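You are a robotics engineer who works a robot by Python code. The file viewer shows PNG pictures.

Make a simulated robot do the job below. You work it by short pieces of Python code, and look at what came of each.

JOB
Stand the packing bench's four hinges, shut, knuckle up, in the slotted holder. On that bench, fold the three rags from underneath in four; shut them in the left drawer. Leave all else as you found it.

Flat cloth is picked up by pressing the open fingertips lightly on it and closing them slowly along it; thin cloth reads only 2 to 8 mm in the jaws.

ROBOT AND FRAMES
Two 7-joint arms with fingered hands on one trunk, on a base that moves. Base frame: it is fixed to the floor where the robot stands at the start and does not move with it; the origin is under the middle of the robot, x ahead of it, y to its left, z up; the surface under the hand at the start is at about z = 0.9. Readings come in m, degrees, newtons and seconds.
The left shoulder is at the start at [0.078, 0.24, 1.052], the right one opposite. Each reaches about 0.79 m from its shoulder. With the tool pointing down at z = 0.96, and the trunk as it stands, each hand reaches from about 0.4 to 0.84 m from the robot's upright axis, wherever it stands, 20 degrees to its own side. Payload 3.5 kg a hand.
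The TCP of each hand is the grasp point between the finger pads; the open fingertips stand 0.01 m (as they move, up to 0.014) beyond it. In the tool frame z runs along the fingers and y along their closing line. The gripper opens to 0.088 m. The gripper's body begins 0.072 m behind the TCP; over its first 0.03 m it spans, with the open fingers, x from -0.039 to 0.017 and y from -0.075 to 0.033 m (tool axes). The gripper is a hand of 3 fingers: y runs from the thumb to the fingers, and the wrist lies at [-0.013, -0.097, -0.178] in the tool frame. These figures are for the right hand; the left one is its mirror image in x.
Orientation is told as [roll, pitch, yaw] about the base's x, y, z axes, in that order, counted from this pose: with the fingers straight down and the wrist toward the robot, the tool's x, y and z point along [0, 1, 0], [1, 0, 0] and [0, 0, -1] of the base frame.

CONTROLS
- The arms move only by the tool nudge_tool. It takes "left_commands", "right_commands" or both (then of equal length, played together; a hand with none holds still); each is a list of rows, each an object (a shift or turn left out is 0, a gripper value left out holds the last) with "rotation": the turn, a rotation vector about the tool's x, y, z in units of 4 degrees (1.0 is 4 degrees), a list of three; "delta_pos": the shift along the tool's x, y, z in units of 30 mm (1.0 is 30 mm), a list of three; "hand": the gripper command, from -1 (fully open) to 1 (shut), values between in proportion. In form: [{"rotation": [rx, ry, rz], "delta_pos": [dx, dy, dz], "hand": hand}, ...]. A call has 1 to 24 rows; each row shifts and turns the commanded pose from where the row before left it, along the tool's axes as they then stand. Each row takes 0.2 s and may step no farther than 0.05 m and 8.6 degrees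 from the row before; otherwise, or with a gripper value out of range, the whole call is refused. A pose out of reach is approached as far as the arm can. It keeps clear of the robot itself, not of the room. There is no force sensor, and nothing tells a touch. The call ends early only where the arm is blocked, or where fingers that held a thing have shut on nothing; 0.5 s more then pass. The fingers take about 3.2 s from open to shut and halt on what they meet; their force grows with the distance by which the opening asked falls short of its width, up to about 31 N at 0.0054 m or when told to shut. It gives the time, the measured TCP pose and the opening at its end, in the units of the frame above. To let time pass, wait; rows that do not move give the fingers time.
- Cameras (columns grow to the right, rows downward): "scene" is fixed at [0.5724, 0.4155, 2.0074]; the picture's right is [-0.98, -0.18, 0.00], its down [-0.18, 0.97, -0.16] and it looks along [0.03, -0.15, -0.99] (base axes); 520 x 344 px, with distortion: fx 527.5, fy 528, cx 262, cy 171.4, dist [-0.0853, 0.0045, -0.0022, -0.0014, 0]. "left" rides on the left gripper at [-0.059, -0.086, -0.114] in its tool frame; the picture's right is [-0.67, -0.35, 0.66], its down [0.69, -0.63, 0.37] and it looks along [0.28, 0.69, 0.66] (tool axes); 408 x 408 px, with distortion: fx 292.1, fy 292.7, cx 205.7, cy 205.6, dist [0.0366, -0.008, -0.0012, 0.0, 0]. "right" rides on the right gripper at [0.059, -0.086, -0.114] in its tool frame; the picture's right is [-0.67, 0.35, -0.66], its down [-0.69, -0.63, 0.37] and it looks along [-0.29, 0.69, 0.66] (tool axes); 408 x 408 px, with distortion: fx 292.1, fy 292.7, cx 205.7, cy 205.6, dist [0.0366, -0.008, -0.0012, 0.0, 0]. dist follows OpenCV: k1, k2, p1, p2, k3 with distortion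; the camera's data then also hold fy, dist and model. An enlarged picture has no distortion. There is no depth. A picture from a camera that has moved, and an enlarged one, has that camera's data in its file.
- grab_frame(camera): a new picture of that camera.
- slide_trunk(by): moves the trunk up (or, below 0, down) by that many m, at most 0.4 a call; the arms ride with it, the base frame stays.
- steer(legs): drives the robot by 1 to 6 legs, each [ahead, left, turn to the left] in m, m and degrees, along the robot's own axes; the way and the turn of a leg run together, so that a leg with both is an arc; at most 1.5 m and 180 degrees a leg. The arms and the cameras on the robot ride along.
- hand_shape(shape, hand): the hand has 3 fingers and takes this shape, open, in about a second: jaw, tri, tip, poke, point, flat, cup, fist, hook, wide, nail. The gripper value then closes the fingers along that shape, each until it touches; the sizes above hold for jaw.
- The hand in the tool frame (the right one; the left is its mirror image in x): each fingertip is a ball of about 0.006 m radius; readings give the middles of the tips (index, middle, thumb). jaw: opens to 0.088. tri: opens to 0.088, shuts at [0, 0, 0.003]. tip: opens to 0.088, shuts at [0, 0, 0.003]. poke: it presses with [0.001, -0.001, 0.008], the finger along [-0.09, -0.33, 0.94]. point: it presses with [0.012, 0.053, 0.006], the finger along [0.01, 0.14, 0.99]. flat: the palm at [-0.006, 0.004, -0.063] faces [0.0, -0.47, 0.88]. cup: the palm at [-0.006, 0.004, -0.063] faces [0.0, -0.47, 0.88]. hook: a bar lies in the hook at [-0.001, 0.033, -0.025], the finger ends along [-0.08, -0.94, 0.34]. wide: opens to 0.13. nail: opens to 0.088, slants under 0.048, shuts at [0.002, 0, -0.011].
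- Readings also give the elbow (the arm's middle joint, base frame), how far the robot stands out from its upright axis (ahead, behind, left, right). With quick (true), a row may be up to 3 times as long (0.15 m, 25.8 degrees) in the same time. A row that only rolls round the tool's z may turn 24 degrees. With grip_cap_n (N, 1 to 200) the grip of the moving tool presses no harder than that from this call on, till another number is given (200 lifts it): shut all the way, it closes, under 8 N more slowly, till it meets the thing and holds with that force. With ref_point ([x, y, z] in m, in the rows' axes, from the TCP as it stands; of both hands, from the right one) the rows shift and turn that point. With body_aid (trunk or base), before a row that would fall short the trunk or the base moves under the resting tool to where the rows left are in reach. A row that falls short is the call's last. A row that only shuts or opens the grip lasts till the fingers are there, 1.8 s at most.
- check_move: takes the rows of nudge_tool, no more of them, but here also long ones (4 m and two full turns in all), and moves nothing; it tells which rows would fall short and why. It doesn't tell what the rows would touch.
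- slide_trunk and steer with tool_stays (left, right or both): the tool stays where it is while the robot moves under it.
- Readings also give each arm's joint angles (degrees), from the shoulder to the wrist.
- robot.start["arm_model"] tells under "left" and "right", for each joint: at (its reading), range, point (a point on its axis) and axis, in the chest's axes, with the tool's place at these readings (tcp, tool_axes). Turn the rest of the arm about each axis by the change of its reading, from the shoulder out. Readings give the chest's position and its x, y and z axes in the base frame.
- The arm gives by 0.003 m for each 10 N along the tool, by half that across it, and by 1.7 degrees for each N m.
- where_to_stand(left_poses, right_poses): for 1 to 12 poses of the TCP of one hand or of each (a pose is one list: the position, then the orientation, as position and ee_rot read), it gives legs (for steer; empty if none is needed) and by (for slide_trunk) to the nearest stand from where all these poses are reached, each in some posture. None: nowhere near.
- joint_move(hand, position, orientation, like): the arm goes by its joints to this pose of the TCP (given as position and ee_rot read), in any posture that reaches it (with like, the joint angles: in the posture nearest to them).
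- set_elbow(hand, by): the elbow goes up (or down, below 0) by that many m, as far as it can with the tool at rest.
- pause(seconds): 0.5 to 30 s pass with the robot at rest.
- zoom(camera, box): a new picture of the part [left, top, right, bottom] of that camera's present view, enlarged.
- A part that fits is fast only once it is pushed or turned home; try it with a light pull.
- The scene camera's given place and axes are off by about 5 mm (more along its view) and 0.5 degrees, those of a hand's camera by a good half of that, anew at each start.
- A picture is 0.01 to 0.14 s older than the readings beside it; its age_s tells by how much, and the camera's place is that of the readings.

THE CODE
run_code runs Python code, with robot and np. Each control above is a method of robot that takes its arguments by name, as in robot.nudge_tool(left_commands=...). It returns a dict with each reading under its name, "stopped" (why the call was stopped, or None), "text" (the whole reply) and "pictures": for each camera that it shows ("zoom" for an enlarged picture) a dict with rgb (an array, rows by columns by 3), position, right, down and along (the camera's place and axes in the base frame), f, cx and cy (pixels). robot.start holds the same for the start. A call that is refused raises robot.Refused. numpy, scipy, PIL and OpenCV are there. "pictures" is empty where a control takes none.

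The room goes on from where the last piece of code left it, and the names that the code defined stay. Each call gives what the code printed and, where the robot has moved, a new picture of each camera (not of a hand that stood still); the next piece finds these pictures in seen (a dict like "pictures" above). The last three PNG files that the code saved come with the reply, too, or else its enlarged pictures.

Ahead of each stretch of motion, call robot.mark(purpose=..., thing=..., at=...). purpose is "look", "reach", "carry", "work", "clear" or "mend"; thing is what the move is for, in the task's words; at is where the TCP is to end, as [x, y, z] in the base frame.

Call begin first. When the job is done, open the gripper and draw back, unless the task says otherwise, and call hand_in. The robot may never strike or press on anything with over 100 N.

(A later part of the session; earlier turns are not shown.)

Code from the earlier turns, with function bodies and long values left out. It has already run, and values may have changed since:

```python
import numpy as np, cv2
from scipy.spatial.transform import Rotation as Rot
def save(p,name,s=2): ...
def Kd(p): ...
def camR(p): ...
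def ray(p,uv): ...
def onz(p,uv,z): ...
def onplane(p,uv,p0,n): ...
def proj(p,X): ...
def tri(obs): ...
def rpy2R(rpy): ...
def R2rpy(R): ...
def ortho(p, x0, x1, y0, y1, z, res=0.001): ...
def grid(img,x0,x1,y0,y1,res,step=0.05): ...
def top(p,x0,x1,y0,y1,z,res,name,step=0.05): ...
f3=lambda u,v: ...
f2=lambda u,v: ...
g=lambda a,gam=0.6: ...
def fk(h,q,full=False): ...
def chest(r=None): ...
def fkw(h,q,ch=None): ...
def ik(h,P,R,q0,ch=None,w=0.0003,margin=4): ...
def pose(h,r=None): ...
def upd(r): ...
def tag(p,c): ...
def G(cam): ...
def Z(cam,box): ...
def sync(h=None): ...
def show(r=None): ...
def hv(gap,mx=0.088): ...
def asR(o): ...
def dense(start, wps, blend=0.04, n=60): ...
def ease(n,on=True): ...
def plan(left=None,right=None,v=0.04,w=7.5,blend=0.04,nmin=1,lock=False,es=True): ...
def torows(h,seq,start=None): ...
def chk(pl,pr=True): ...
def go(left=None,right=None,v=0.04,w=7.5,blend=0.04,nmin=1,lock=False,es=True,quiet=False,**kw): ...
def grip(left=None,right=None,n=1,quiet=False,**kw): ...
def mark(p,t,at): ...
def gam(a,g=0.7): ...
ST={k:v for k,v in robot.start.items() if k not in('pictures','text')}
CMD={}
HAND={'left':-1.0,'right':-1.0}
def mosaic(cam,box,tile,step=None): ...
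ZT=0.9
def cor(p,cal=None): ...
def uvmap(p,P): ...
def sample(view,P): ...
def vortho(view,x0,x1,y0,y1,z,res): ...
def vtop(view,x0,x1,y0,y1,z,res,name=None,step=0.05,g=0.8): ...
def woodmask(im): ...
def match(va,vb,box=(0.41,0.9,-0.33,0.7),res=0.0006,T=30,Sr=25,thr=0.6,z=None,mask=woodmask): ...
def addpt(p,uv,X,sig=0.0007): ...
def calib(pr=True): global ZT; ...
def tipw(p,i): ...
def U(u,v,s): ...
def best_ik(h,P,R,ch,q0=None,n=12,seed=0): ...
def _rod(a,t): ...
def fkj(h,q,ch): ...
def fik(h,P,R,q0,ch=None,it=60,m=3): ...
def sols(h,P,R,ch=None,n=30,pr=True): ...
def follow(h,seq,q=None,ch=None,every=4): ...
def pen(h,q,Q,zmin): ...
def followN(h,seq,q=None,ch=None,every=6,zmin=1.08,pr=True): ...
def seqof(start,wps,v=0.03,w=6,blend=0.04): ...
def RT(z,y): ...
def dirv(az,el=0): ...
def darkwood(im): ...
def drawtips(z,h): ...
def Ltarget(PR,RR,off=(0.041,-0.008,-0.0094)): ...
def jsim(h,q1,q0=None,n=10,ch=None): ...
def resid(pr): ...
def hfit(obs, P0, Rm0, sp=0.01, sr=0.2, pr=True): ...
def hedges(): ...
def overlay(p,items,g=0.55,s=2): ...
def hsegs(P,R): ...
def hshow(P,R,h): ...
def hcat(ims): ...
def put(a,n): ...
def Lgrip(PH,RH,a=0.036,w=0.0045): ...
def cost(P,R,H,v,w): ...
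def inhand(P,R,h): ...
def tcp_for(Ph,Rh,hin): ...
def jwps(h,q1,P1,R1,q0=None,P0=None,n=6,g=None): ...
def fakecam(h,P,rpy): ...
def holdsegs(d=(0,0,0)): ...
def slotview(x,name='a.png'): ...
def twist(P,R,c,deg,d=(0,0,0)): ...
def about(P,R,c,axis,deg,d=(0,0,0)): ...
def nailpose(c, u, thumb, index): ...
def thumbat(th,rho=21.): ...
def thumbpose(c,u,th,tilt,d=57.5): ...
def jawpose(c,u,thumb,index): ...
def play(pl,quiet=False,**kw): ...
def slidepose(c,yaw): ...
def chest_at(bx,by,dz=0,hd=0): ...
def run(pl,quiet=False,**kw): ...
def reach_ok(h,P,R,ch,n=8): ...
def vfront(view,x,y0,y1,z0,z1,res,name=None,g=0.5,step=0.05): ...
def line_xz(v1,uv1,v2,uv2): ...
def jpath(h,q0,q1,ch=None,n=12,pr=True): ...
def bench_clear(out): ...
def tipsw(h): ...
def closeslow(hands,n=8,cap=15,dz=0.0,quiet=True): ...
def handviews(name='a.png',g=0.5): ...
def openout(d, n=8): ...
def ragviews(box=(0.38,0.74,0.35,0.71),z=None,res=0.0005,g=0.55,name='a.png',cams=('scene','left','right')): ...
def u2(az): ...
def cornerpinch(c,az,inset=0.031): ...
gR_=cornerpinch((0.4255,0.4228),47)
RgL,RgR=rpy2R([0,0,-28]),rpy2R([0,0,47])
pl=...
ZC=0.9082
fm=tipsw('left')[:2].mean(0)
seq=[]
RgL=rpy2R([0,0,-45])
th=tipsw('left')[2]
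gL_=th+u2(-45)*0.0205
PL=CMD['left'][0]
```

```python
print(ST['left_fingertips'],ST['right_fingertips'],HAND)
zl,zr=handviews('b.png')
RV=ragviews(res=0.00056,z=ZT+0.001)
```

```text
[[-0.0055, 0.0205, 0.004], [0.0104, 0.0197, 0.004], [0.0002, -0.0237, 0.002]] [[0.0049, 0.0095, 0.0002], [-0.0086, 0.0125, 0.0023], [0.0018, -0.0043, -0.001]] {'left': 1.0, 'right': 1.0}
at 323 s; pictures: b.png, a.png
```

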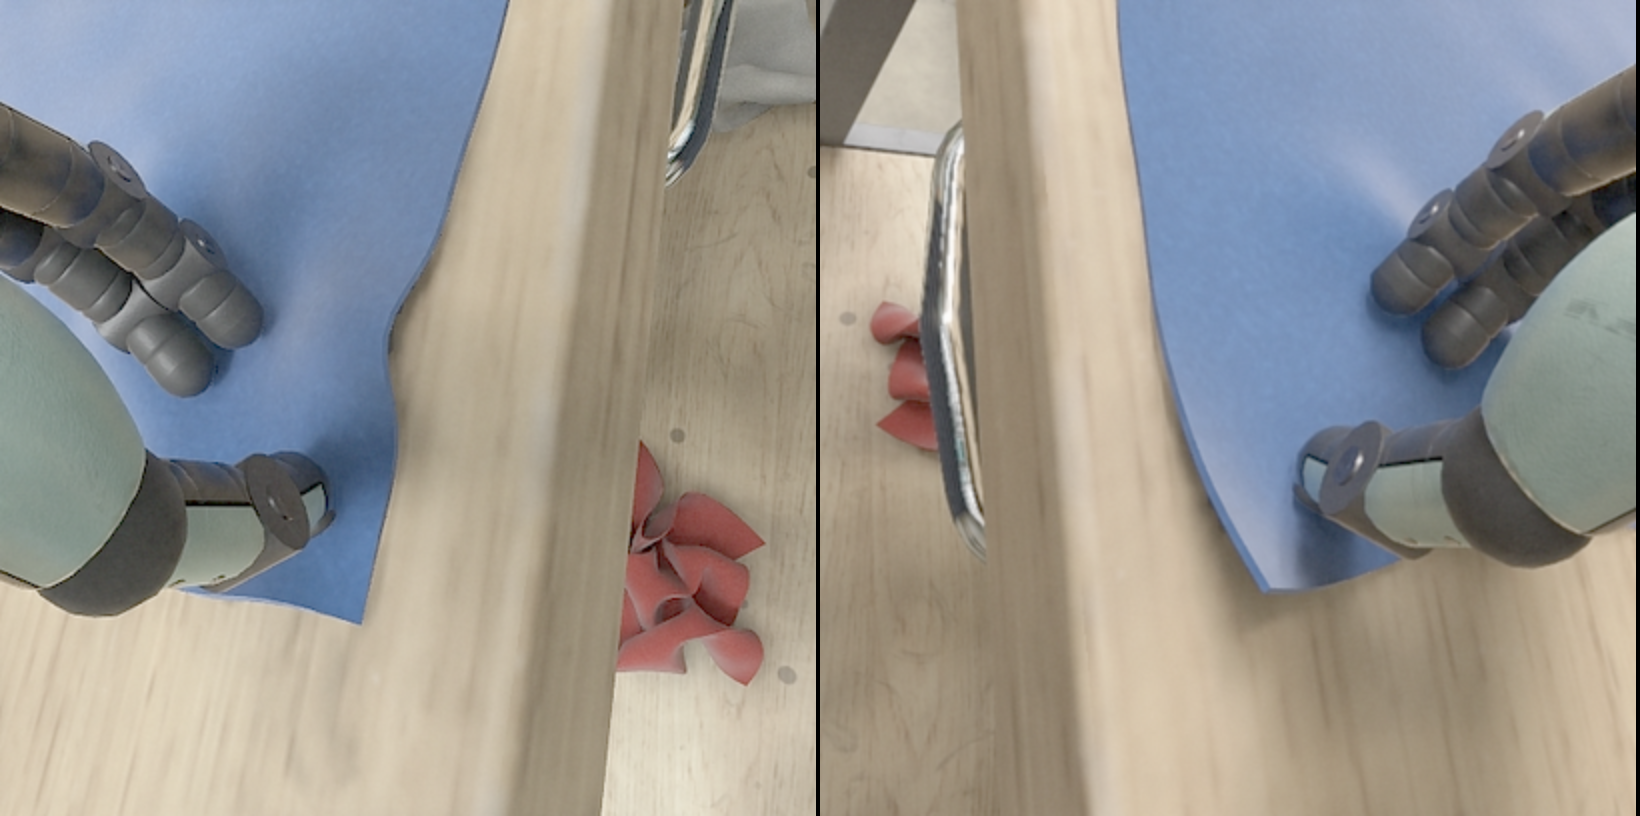

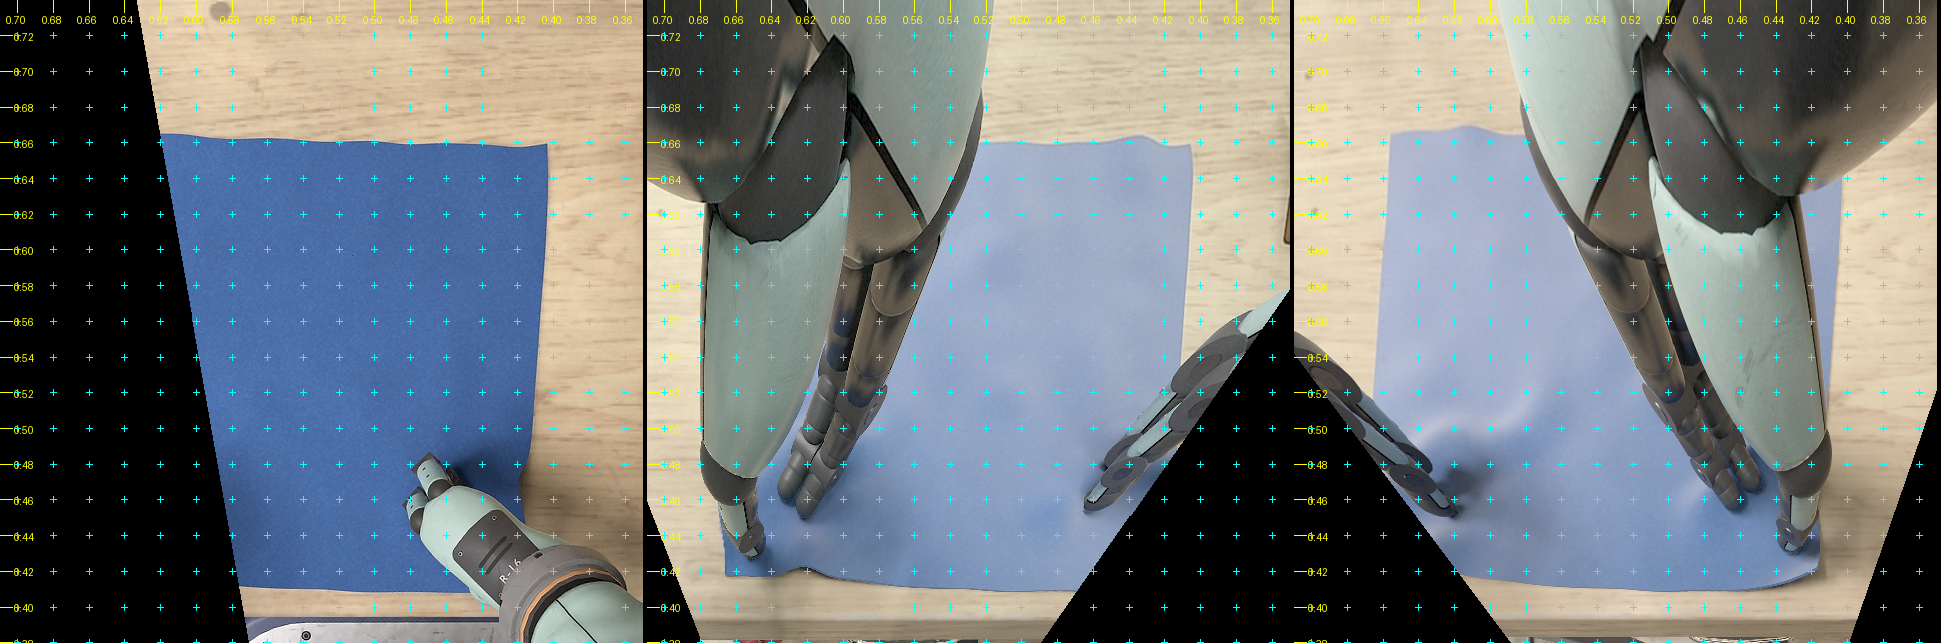

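```python
sync();HAND['left']=HAND['right']=hv(0.029)
def Rp(yaw,tilt=3.0): return rpy2R([0,0,yaw])@Rot.from_euler('x',-tilt,degrees=True).as_matrix()
def shut(hands,cap=15):
    pl={h:[(CMD[h][0],CMD[h][1],1.0)] for h in hands}
    a={h+'_commands':torows(h,s) for h,s in pl.items()}
    r=upd(robot.nudge_tool(**a,grip_cap_n=cap))
    for h in hands: HAND[h]=1.0
    if r['stopped']: print('stopped:',r['stopped']);sync()
    for h in hands: print(h,'gap',ST[h+'_finger_gap'],'tips',(np.array(ST[h+'_fingertips'])*1000).round(1).tolist(),'z',pose(h)[0][2],'off',((pose(h)[0]-CMD[h][0])*1000).round(1))
ZC=0.9088
gL_=cornerpinch((0.417,0.666),-46,0.036);gR_=cornerpinch((0.417,0.414),44,0.036);RgL,RgR=Rp(-46),Rp(44)
pl={}
for h,g_,R_ in(('left',gL_,RgL),('right',gR_,RgR)):
    P,R=CMD[h];pl[h]=[(P+[0,0,0.007],R,hv(0.029)),(g_+[0,0,0.010],R_,hv(0.034)),(g_+[0,0,0.008],R_,hv(0.034)),(g_+[0,0,0.003],R_,hv(0.034)),(g_,R_,hv(0.034))]
mark('mend','blue rag',gL_);play(pl);print(tipsw('left').round(4),tipsw('right').round(4))
zl,zr=handviews('b.png')
```

```text
t 324.1 stopped: None base [0.0776, 0.5231, 0.0] trunk [-0.301, 0.153]
  left [0.441, 0.6399, 0.9116] [0.1, -2.6, -46.1] gap 0.0324 jaw q [51.2, 65.2, -73.2, 132.0, 49.2, -55.9, 60.9] elb [0.299, 0.992, 1.153] | off mm [-1.  -0.2  2.8] deg 0.4
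  right [0.4413, 0.4387, 0.9117] [0.1, -3.1, 44.2] gap 0.0345 jaw q [47.4, 55.0, -67.6, 130.8, 49.9, -68.2, 65.7] elb [0.312, 0.076, 1.109] | off mm [-1.6 -0.3  2.9] deg 0.2
[[0.4527 0.6197 0.9085]
 [0.463  0.6295 0.9088]
 [0.4257 0.6578 0.9079]] [[0.4545 0.458  0.9096]
 [0.4637 0.4485 0.9098]
 [0.426  0.4223 0.9084]]
at 324 s; pictures: scene, right, left, b.png
```

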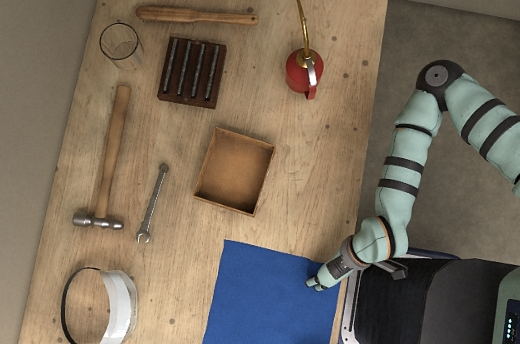

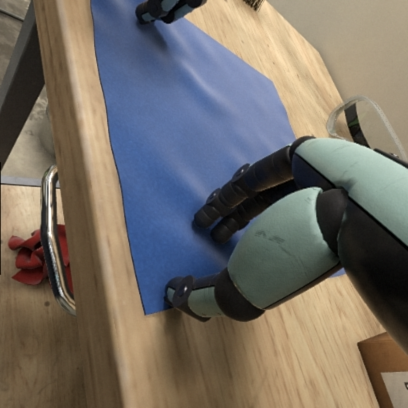

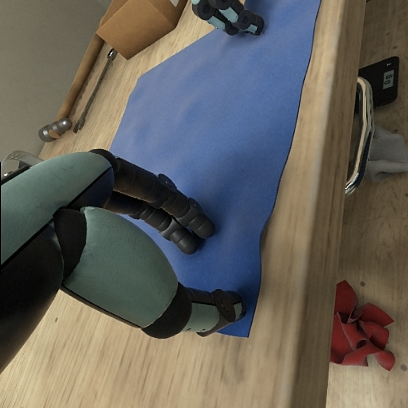

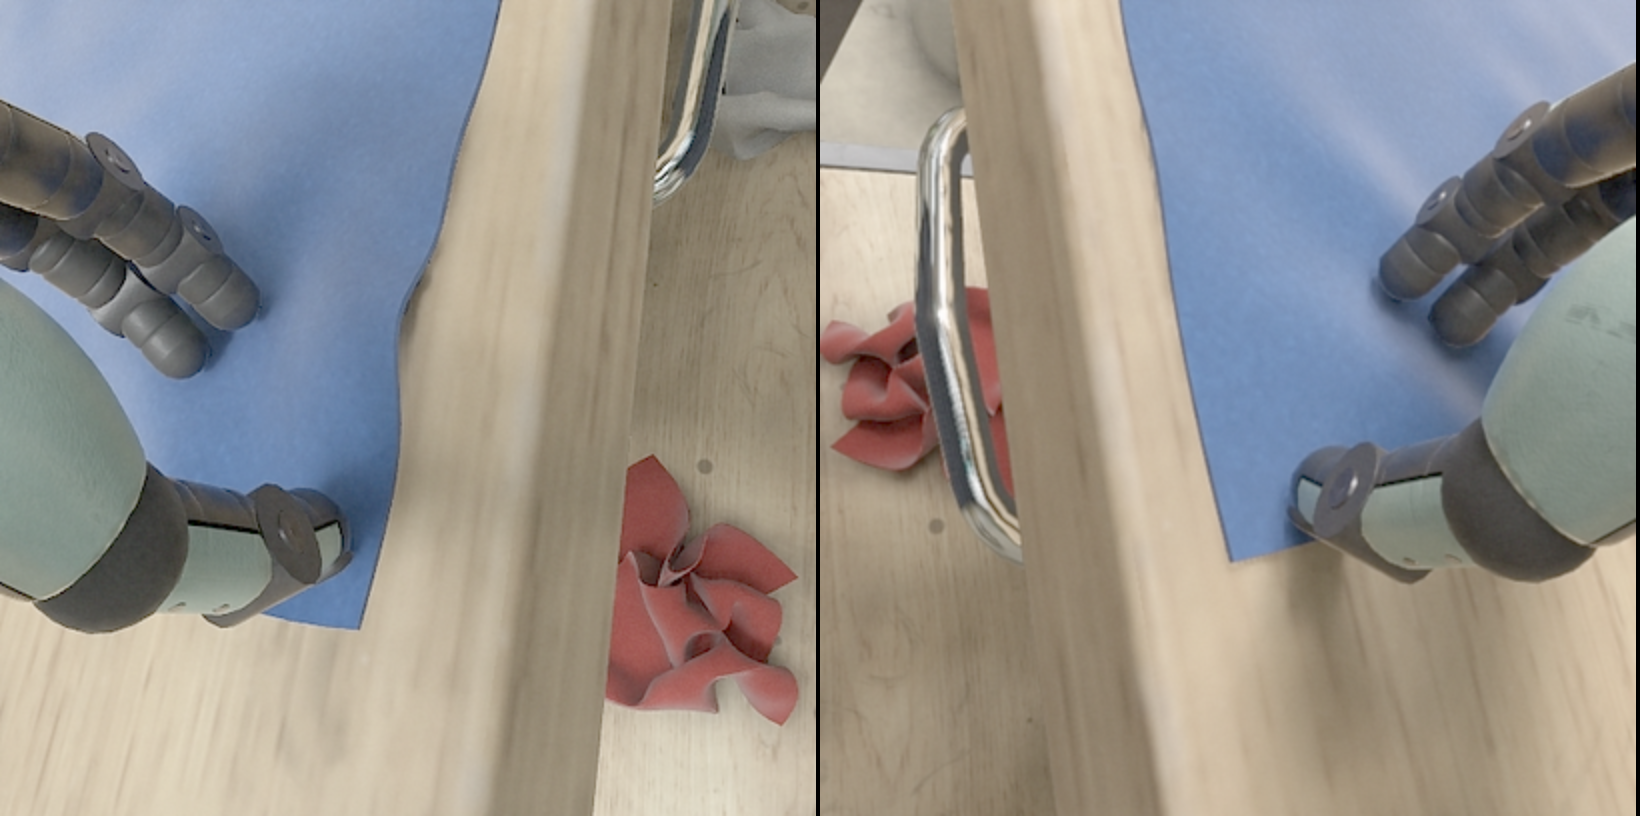

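```python
RgL,RgR=Rp(-46,1.7),Rp(44,1.2)
go(left=[(gL_,RgL)],right=[(gR_,RgR)],quiet=True);print(tipsw('left').round(4),tipsw('right').round(4))
shut(['left','right'])
zl,zr=handviews('b.png')
```

```text
[[0.4535 0.6205 0.9076]
 [0.4638 0.6304 0.908 ]
 [0.4251 0.6573 0.9082]] [[0.4551 0.4582 0.9086]
 [0.4644 0.4487 0.9088]
 [0.4267 0.4223 0.9072]]
left gap 0.0 tips [[-6.4, -0.7, 2.2], [7.9, -2.0, 3.2], [0.6, -0.8, 2.3]] z 0.9103 off [-0.5  0.4  1.5]
right gap 0.0 tips [[4.2, 2.0, 3.1], [-10.2, 3.3, 3.7], [-1.2, -7.2, 3.8]] z 0.9118 off [-1.3  0.3  3. ]
at 327 s; pictures: scene, right, left, b.png
```

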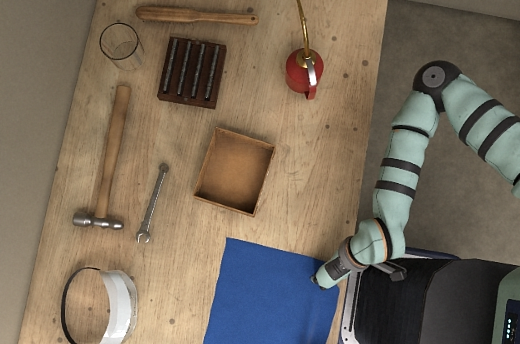

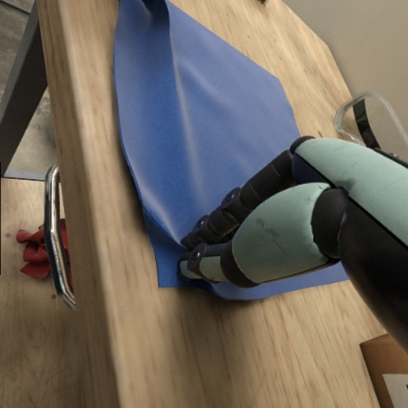

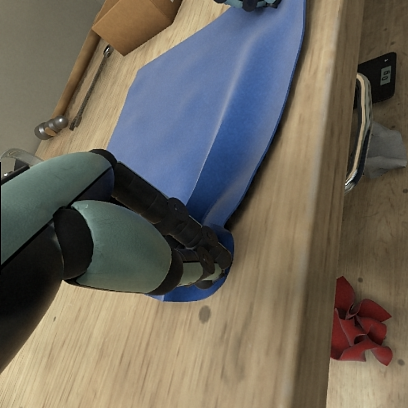

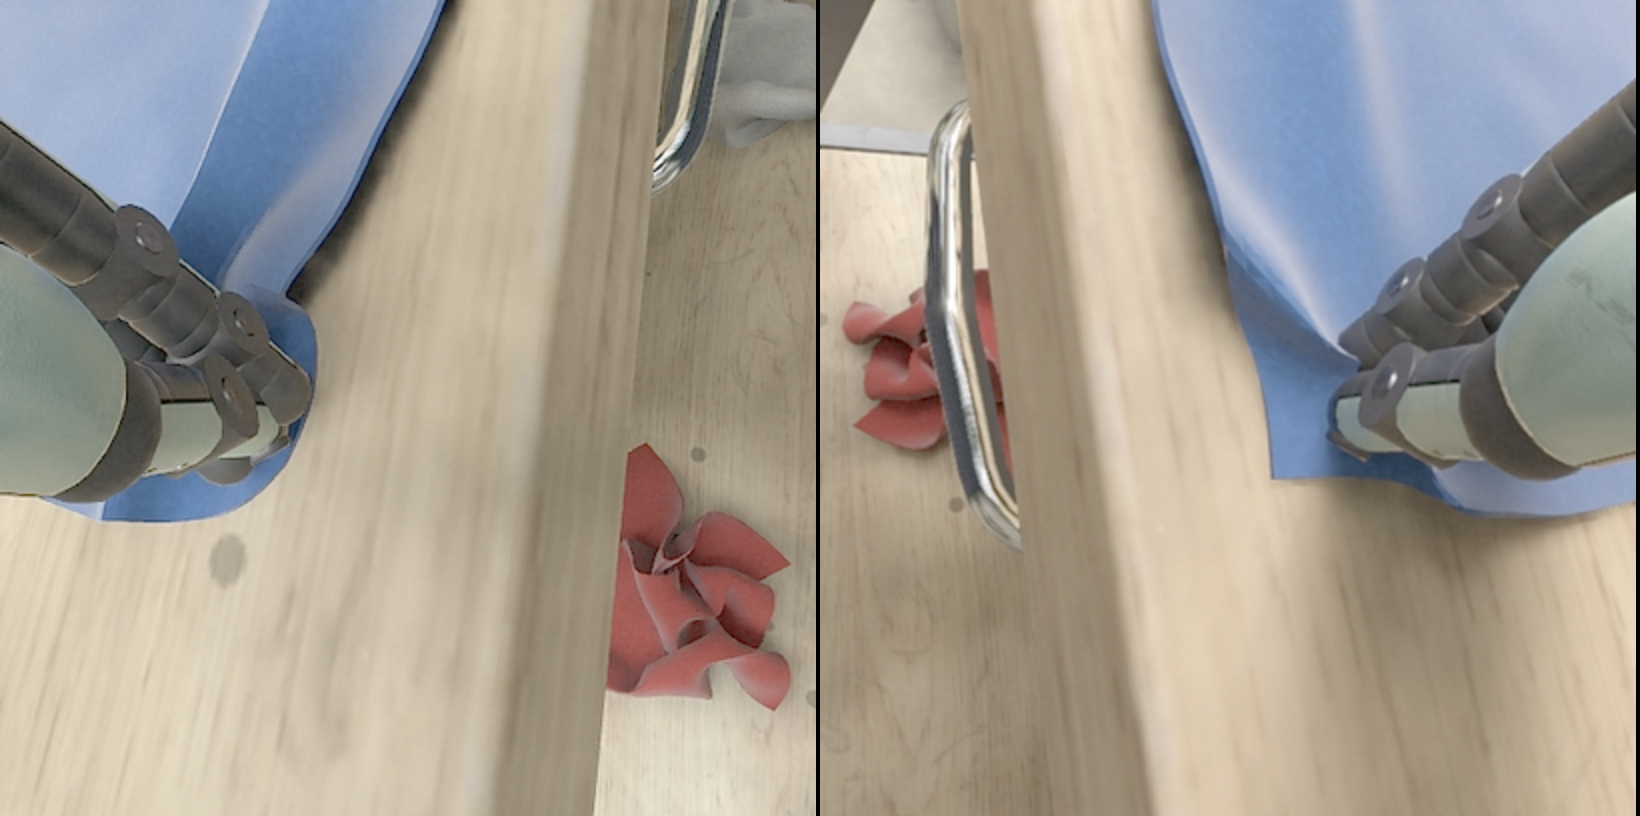

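```python
sync()
pl={}
for h,g_,yw in(('left',gL_,-46),('right',gR_,44)):
    n=13;seq=[]
    for i in range(n):
        t=(i+1)/n;gp=0.002+0.066*t
        sh=0.0 if gp<0.034 else (gp-0.034)/2
        seq.append((np.array([g_[0],g_[1],0.9103])+u2(yw)*sh,Rp(yw,3.0-1.0*t),hv(gp)))
    pl[h]=seq+[seq[-1]]
mark('mend','blue rag',pl['left'][-1][0]);play(pl);print(tipsw('left').round(4),tipsw('right').round(4))
zl,zr=handviews('b.png');RV=ragviews(res=0.00056,z=ZT+0.001)
```

```text
t 330.6 stopped: None base [0.0775, 0.523, 0.0] trunk [-0.301, 0.153]
  left [0.4526, 0.6276, 0.9102] [-0.1, -1.7, -45.9] gap 0.0695 jaw q [53.5, 61.9, -73.6, 129.0, 51.9, -57.8, 61.0] elb [0.313, 0.979, 1.149] | off mm [-1.2 -0.3 -0.1] deg 0.3
  right [0.4545, 0.4499, 0.9103] [0.0, -1.5, 43.8] gap 0.0662 jaw q [50.2, 51.8, -68.1, 127.1, 53.3, -70.1, 65.8] elb [0.327, 0.091, 1.108] | off mm [-0.6 -0.9  0. ] deg 0.5
[[0.4772 0.5955 0.9075]
 [0.4859 0.6052 0.9089]
 [0.4219 0.6594 0.907 ]] [[0.4798 0.4815 0.9081]
 [0.4894 0.4708 0.9076]
 [0.4242 0.4208 0.9073]]
at 331 s; pictures: scene, right, left, b.png, a.png
```

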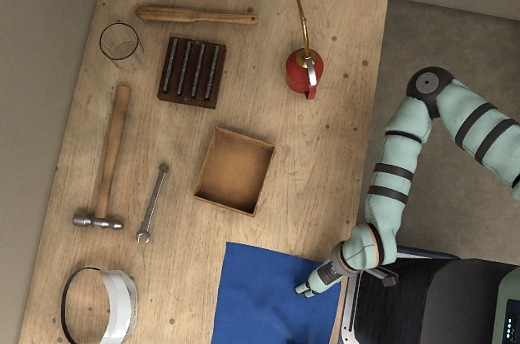

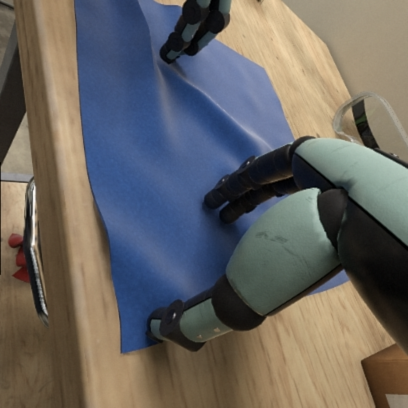

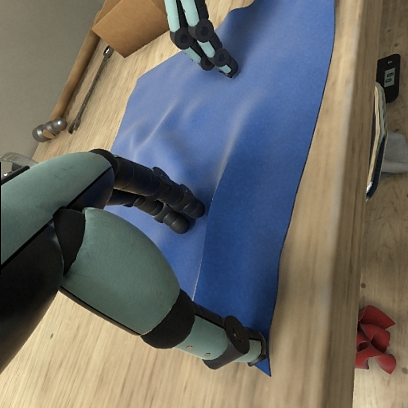

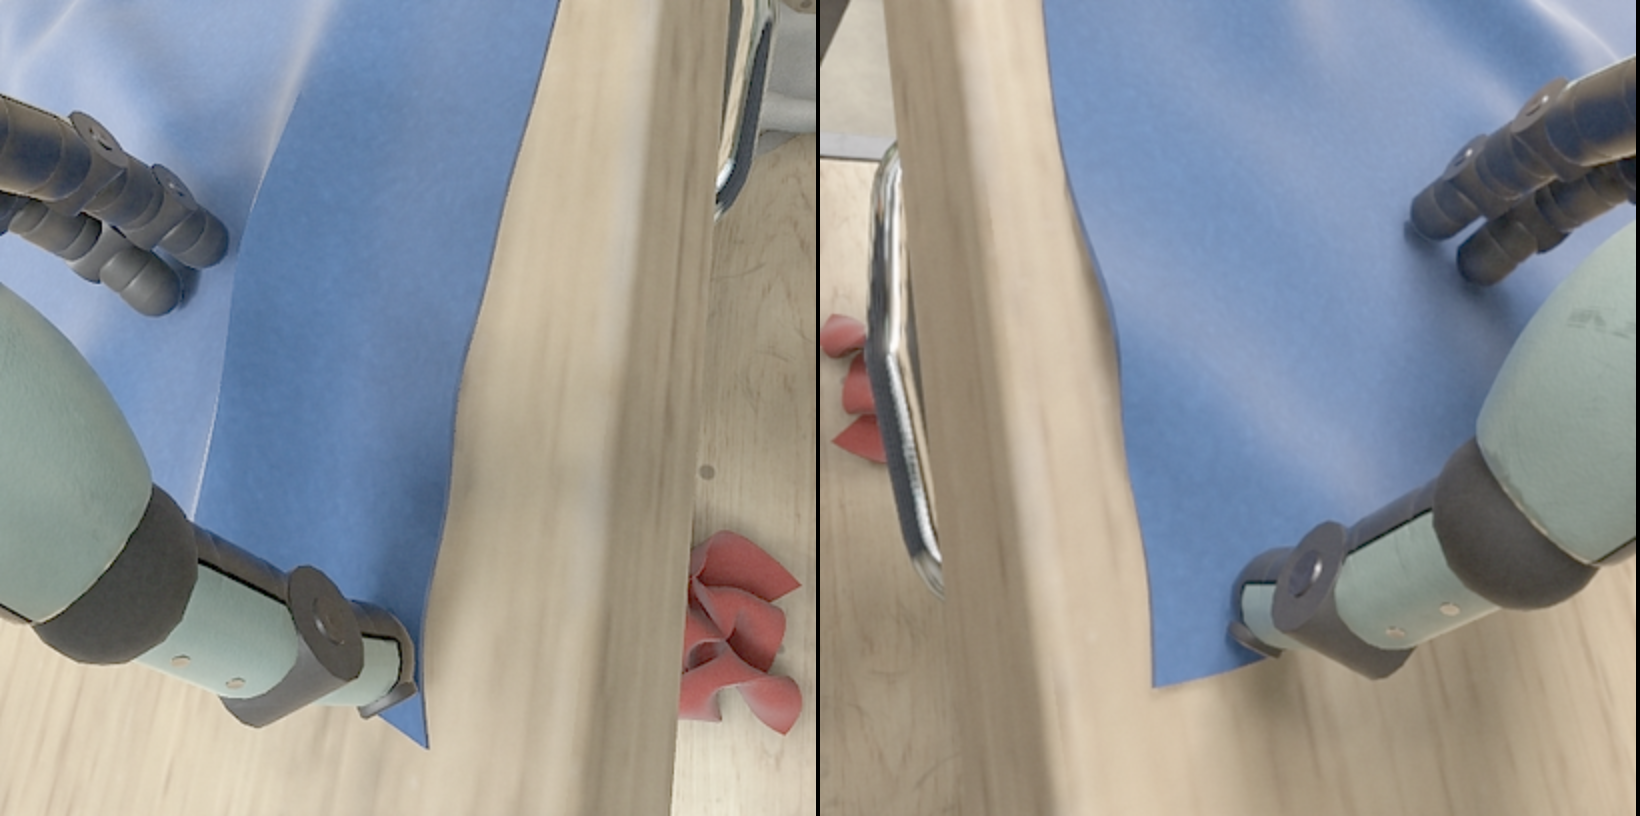

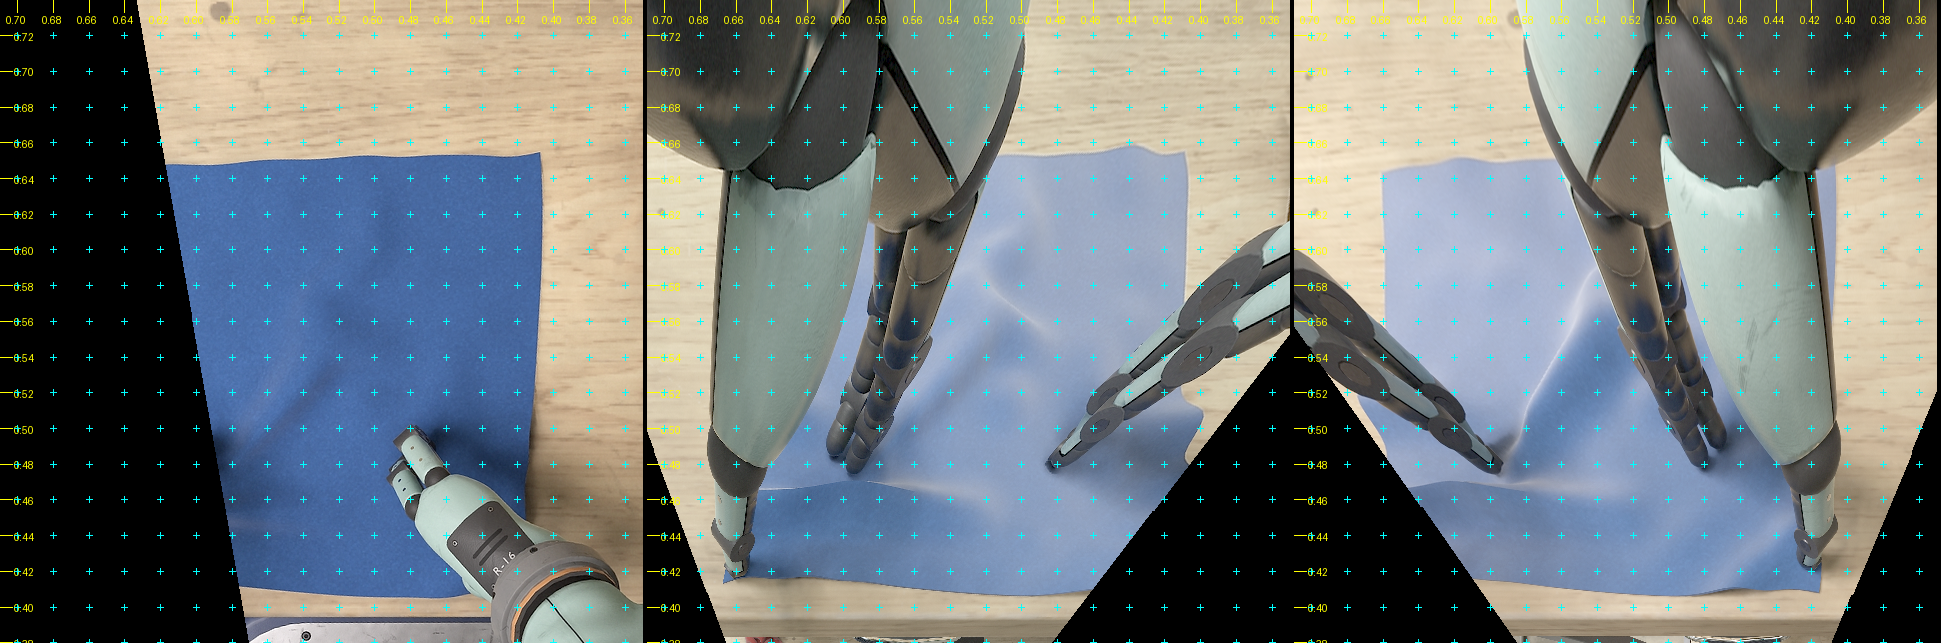

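```python
def pinchrun(d,gap0,z=0.9072,cap=15,frac=1.0,tilt=1.4,pr=True):
    # d: {hand:(P,yaw)} tips already touch; press, then shut while the hand moves towards its fingers
    go(**{h:[(np.array([P[0],P[1],z]),Rp(yw,tilt))] for h,(P,yw) in d.items()},quiet=True)
    for h in d: print(h,'pressed',pose(h)[0].round(4),tipsw(h)[:,2].round(4))
    n=int(np.ceil(gap0/0.0055));pl={}
    for h,(P,yw) in d.items():
        s=[(np.array([P[0],P[1],z])+u2(yw)*frac*gap0/2*(i+1)/n,Rp(yw,tilt),1.0) for i in range(n)];pl[h]=s+[s[-1]]*2
    a={h+'_commands':torows(h,s) for h,s in pl.items()}
    r=upd(robot.nudge_tool(**a,grip_cap_n=cap))
    for h in d: HAND[h]=1.0;CMD[h]=[pl[h][-1][0].copy(),pl[h][-1][1].copy()]
    if r['stopped']: print('stopped:',r['stopped']);sync()
    for h in d: print(h,'gap',ST[h+'_finger_gap'],'tips',(np.array(ST[h+'_fingertips'])*1000).round(1).tolist(),pose(h)[0],'off',((pose(h)[0]-CMD[h][0])*1000).round(1))
mark('reach','blue rag',CMD['left'][0]+u2(-46)*0.025)
pinchrun({'left':(CMD['left'][0].copy(),-46),'right':(CMD['right'][0].copy(),44)},0.068,frac=0.7)
zl,zr=handviews('b.png')
```

```text
left pressed [0.4528 0.6277 0.9097] [0.9064 0.9068 0.907 ]
right pressed [0.4546 0.4504 0.9102] [0.9076 0.907  0.9073]
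left gap 0.0246 tips [[-4.1, 7.3, -0.6], [9.1, 0.2, 0.2], [1.1, -30.4, 2.8]] [0.4682 0.6118 0.9108] off [-2.1  1.   3.6]
right gap 0.0265 tips [[5.1, 5.8, 2.8], [-9.4, 1.8, 2.3], [-0.8, -36.6, 2.2]] [0.471  0.467  0.9105] off [-1.2 -0.3  3.3]
at 335 s; pictures: scene, right, left, b.png
```

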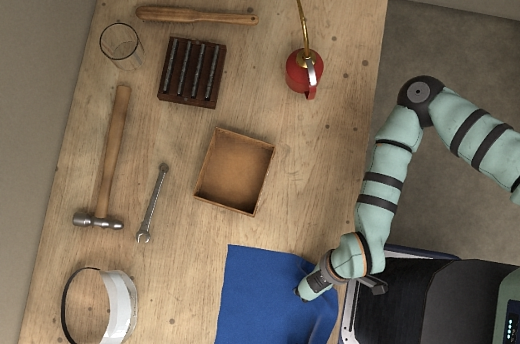

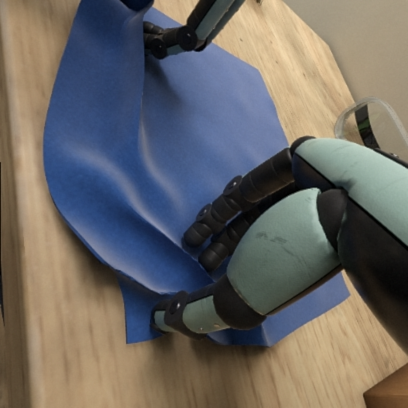

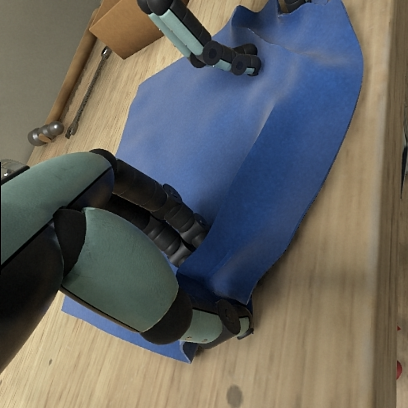

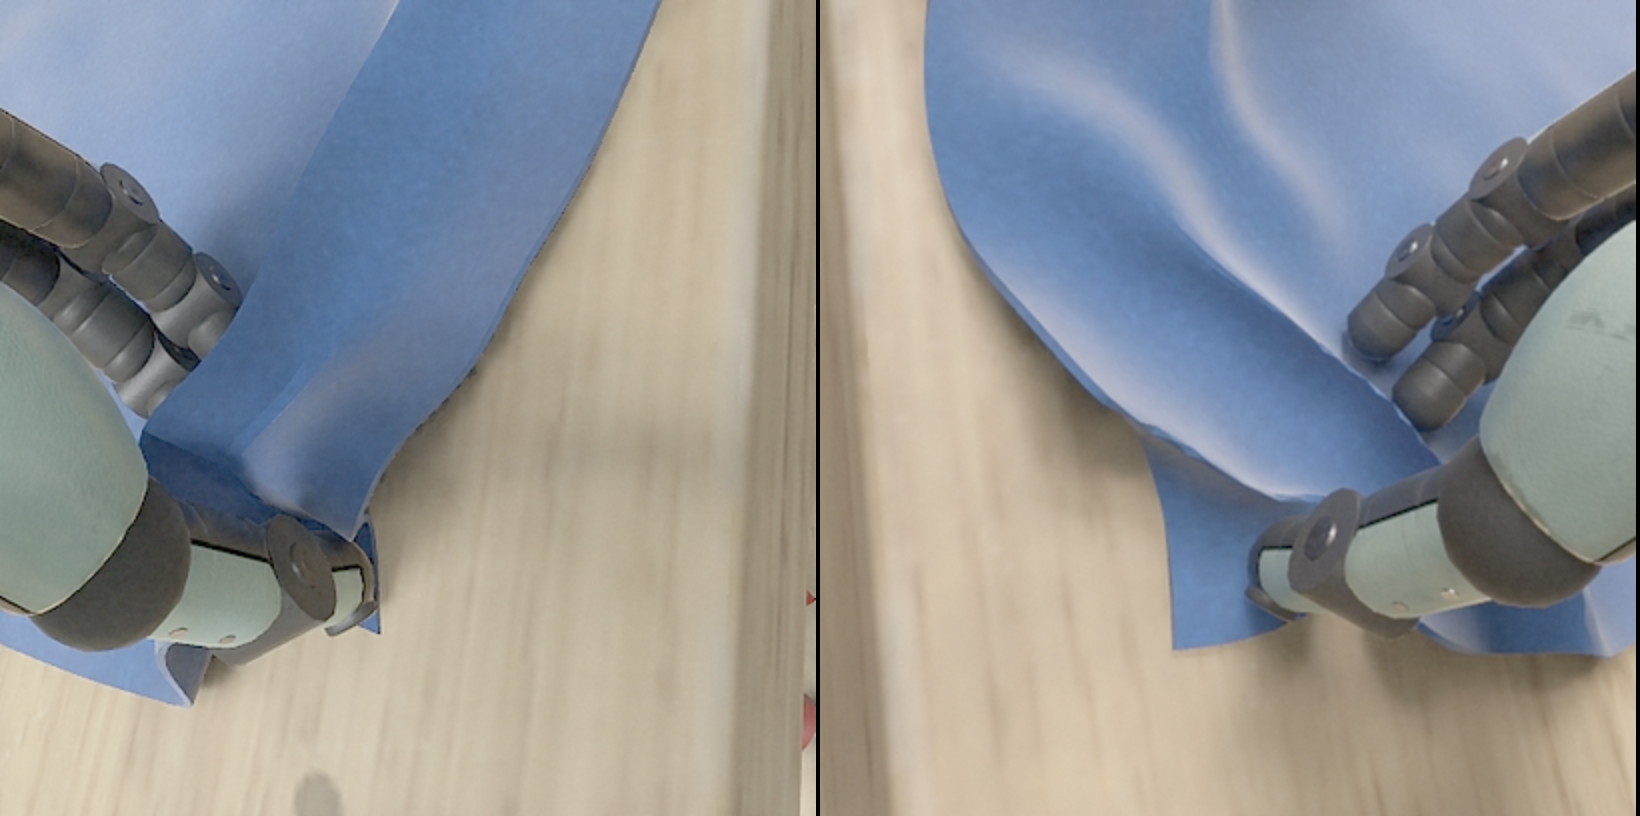

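```python
pl={}
for h in('left','right'):
    P,R=CMD[h];P=P.copy();P[2]=0.9098;pl[h]=[(P,R,1.0)]*5
try: play(pl,quiet=True)
except RuntimeError: pass
for h in pl: print(h,'gap',ST[h+'_finger_gap'],'tips',(np.array(ST[h+'_fingertips'])*1000).round(1).tolist(),pose(h)[0],'off',((pose(h)[0]-CMD[h][0])*1000).round(1))
zl,zr=handviews('b.png')
```

```text
left gap 0.0007 tips [[-3.5, -4.4, 0.4], [7.0, -4.3, 2.5], [0.8, -15.4, 2.2]] [0.4705 0.6106 0.9102] off [ 0.2 -0.2  0.4]
right gap 0.0021 tips [[5.2, -5.6, 0.6], [-9.5, -5.4, 1.0], [0.6, -16.9, 2.2]] [0.472  0.4662 0.9104] off [-0.2 -1.1  0.6]
at 338 s; pictures: scene, right, left, b.png
```

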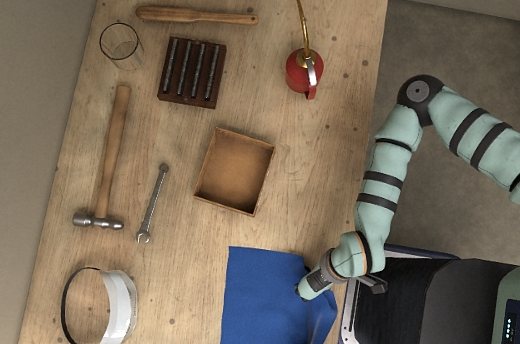

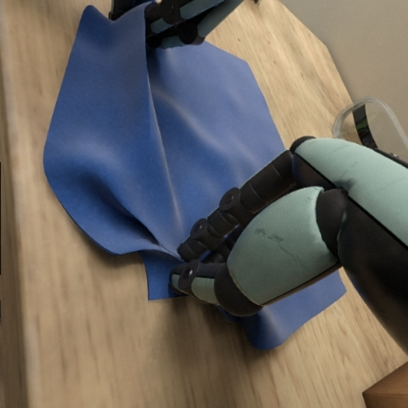

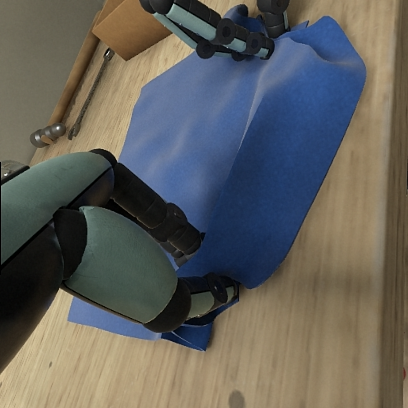

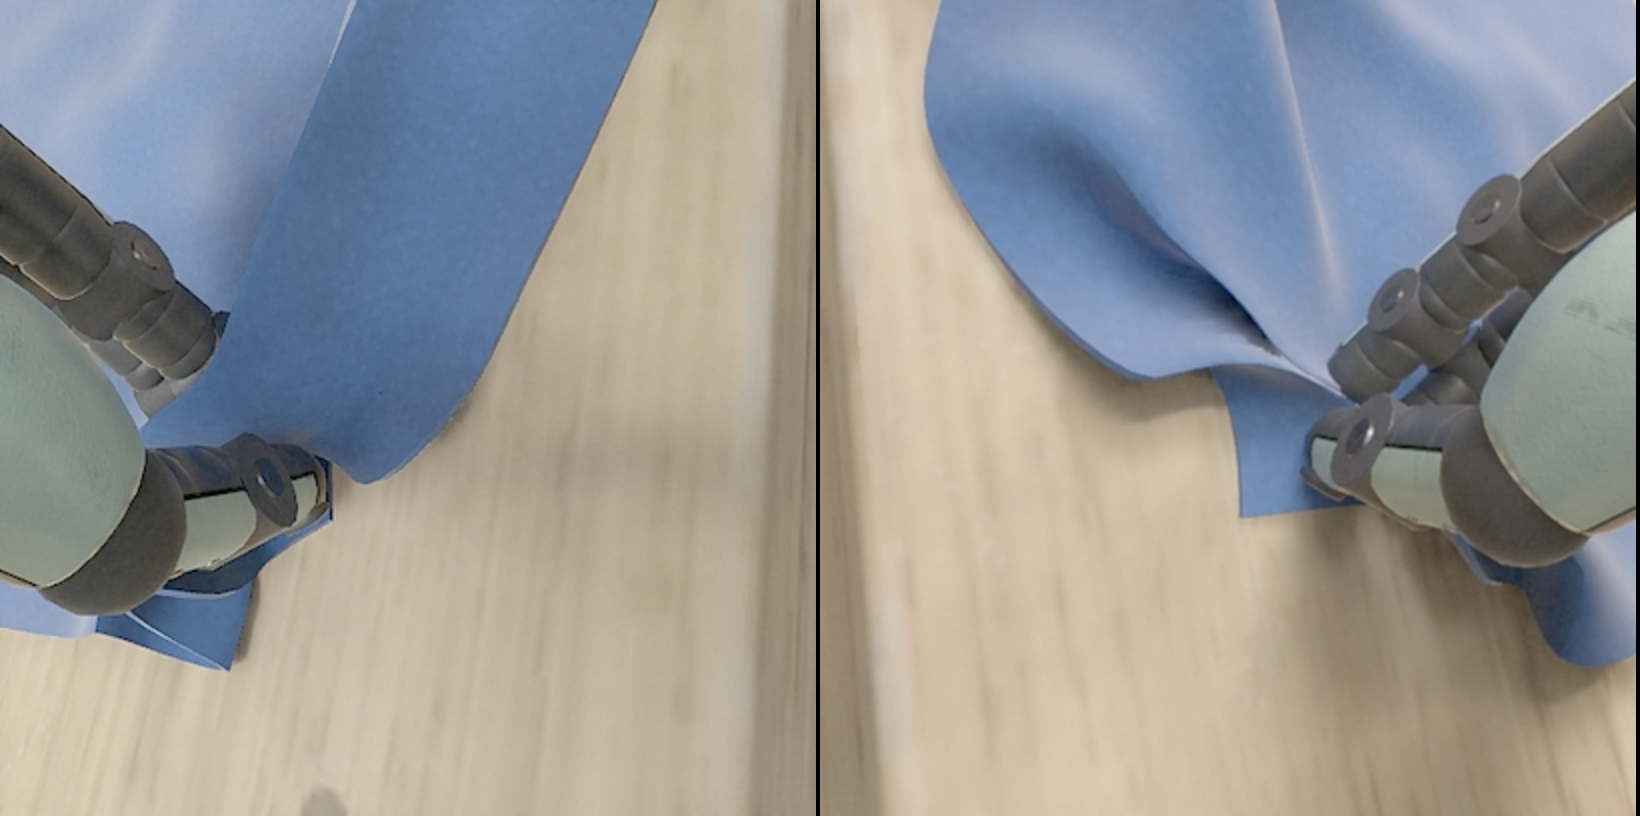

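```python
pl={}
for h,yw in(('left',-46),('right',44)):
    f0=tipsw(h)[:2].mean(0);P0=CMD[h][0].copy();n=12;seq=[]
    for i in range(n):
        t=(i+1)/n;gp=0.003+0.052*t
        f=f0+np.array([-0.036*t,0,0]);P=f-u2(yw)*((gp+0.0127)/2-0.011*max(0,1-3*t));P[2]=0.9100
        seq.append((P,Rp(yw,1.4),hv(gp)))
    pl[h]=seq+[seq[-1]]
    Pe=seq[-1][0];pl[h]+=[(Pe+[0,0,0.012],Rp(yw,3),hv(0.05)),(Pe+[-0.004,0,0.035],Rp(yw*0.9,6),hv(0.045)),(Pe+[-0.01,0,0.055],Rp(yw*0.8,9),hv(0.04)),(Pe+[-0.012,0,0.06],Rp(yw*0.75,10),hv(0.036))]
mark('mend','blue rag',pl['left'][-1][0]);run(pl)
RV=ragviews(box=(0.34,0.70,0.35,0.71),res=0.00056,z=ZT+0.001)
```

```text
left hand would fall short: row 16 (row 16: joint 4 at its end (1 is at the shoulder); short by 0.018 m and 5.0 degrees; the last pose is in reach with the trunk moved by 0.05 m; with body_aid the robot looks for a place from which the rows are in reach)
right hand would fall short: row 16, 17 (row 16: joint 4 at its end (1 is at the shoulder); short by 0.008 m and 2.0 degrees; the last pose is in reach with the trunk moved by 0.05 m; with body_aid the robot looks for a place from which the rows are in reach)
left fingertips at the last pose, as now bent (base frame): [[0.391, 0.637, 0.967], [0.398, 0.646, 0.966], [0.384, 0.647, 0.964]]
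right fingertips at the last pose, as now bent (base frame): [[0.39, 0.439, 0.967], [0.397, 0.427, 0.966], [0.383, 0.429, 0.964]]
Traceback (most recent call last):
  File "code164", line 10, in <module>
    mark('mend','blue rag',pl['left'][-1][0]);run(pl)
                                              ~~~^^^^
  File "code112", line 4, in run
    print(r['text']);raise RuntimeError('would fall short; nothing moved')
                     ^^^^^^^^^^^^^^^^^^^^^^^^^^^^^^^^^^^^^^^^^^^^^^^^^^^^^
RuntimeError: would fall short; nothing moved
at 338 s; pictures: scene
```

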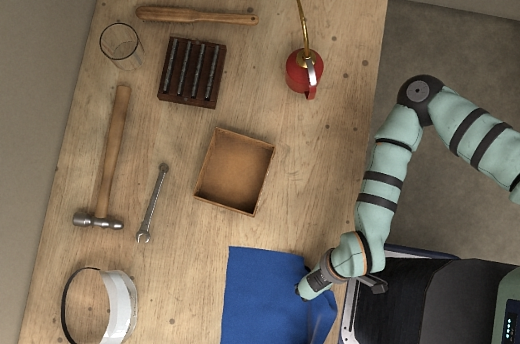

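```python
for h,yw in(('left',-46),('right',44)):
    pl[h]=pl[h][:13];Pe=pl[h][-1][0];pl[h]+=[(Pe+[0,0,0.012],Rp(yw,1.4),hv(0.05)),(Pe+[0,0,0.03],Rp(yw,1.4),hv(0.045)),(Pe+[0,0,0.04],Rp(yw,1.4),hv(0.04))]
run(pl)
RV=ragviews(box=(0.34,0.70,0.35,0.71),res=0.00056,z=ZT+0.001)
```

```text
t 341.3 stopped: None base [0.0776, 0.5231, 0.0] trunk [-0.301, 0.153]
  left [0.4088, 0.6386, 0.9482] [-0.1, -1.3, -45.8] gap 0.0389 jaw q [53.2, 68.2, -70.8, 141.9, 54.6, -64.9, 67.6] elb [0.296, 0.999, 1.17] | off mm [-0.4 -0.7 -1.8] deg 0.2
  right [0.4088, 0.4368, 0.948] [0.1, -1.3, 43.8] gap 0.0396 jaw q [49.7, 56.9, -65.7, 140.5, 56.8, -79.3, 74.0] elb [0.317, 0.071, 1.124] | off mm [-0.4 -0.5 -2. ] deg 0.2
at 341 s; pictures: scene, right, left, a.png
```

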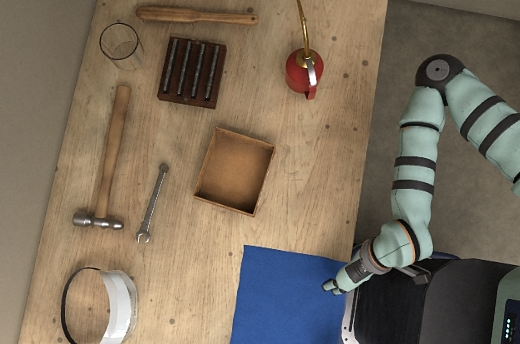

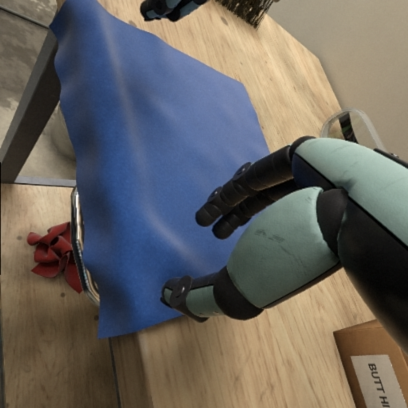

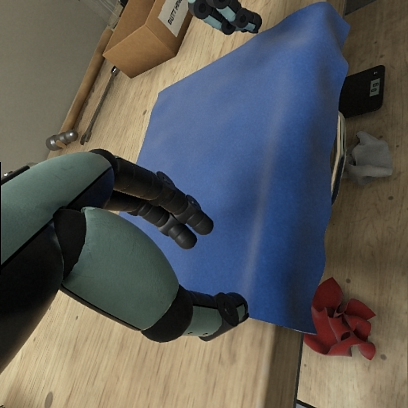

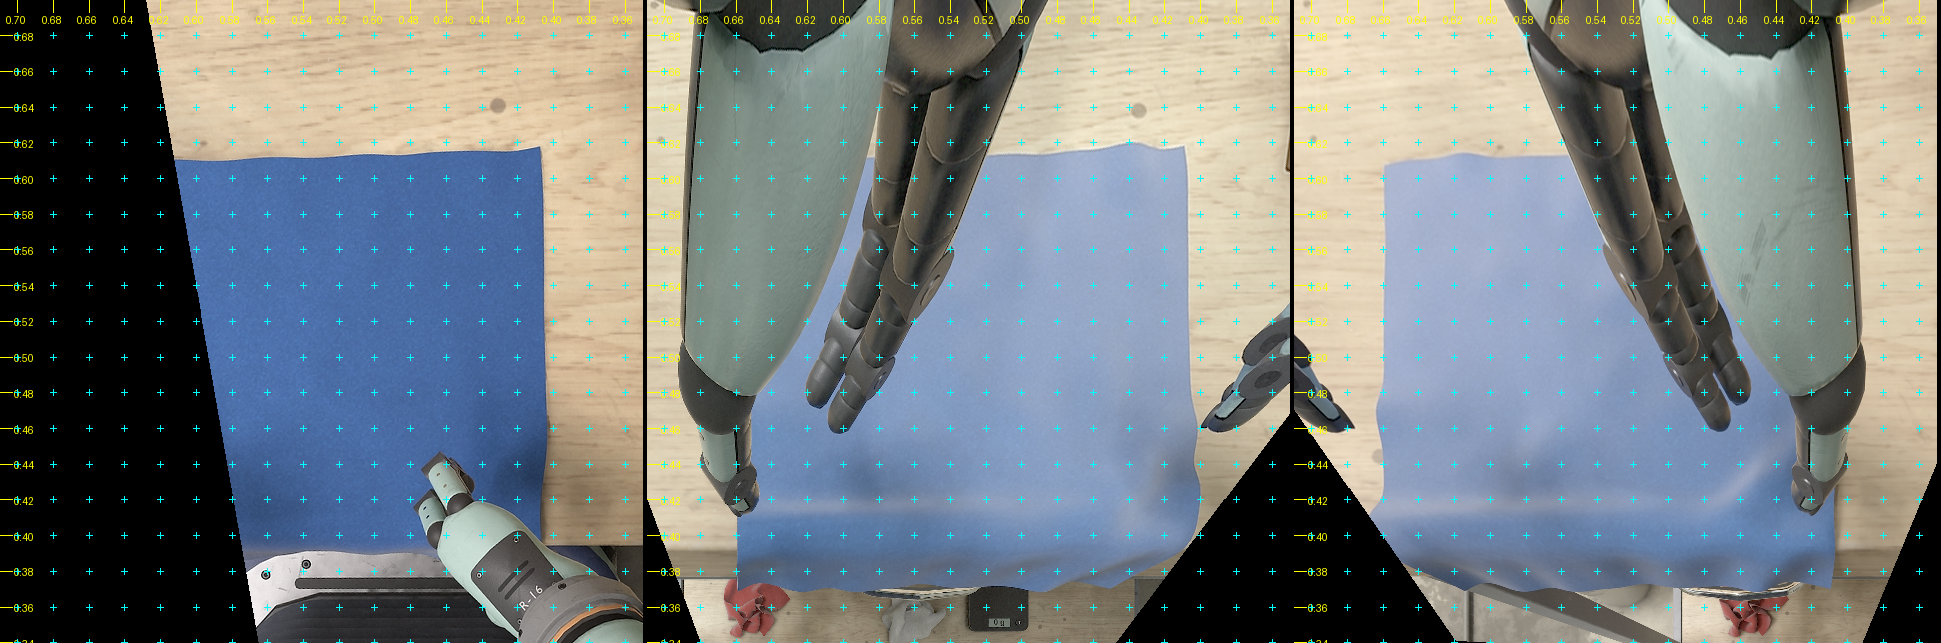

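```python
z1=Z('left',[250,260,350,360]);z2=Z('right',[20,0,120,100]);z3=Z('right',[60,270,160,370]);z4=Z('left',[280,0,380,100])
put(np.vstack([hcat([cv2.resize(gam(p['rgb'],0.5),None,fx=1.5,fy=1.5) for p in r_]) for r_ in((z1,z2),(z3,z4))]),'a.png')
zsn=Z('scene',[320,240,380,344]);save(zsn,'b.png',2)
```

```text
at 341 s; pictures: a.png, b.png
```

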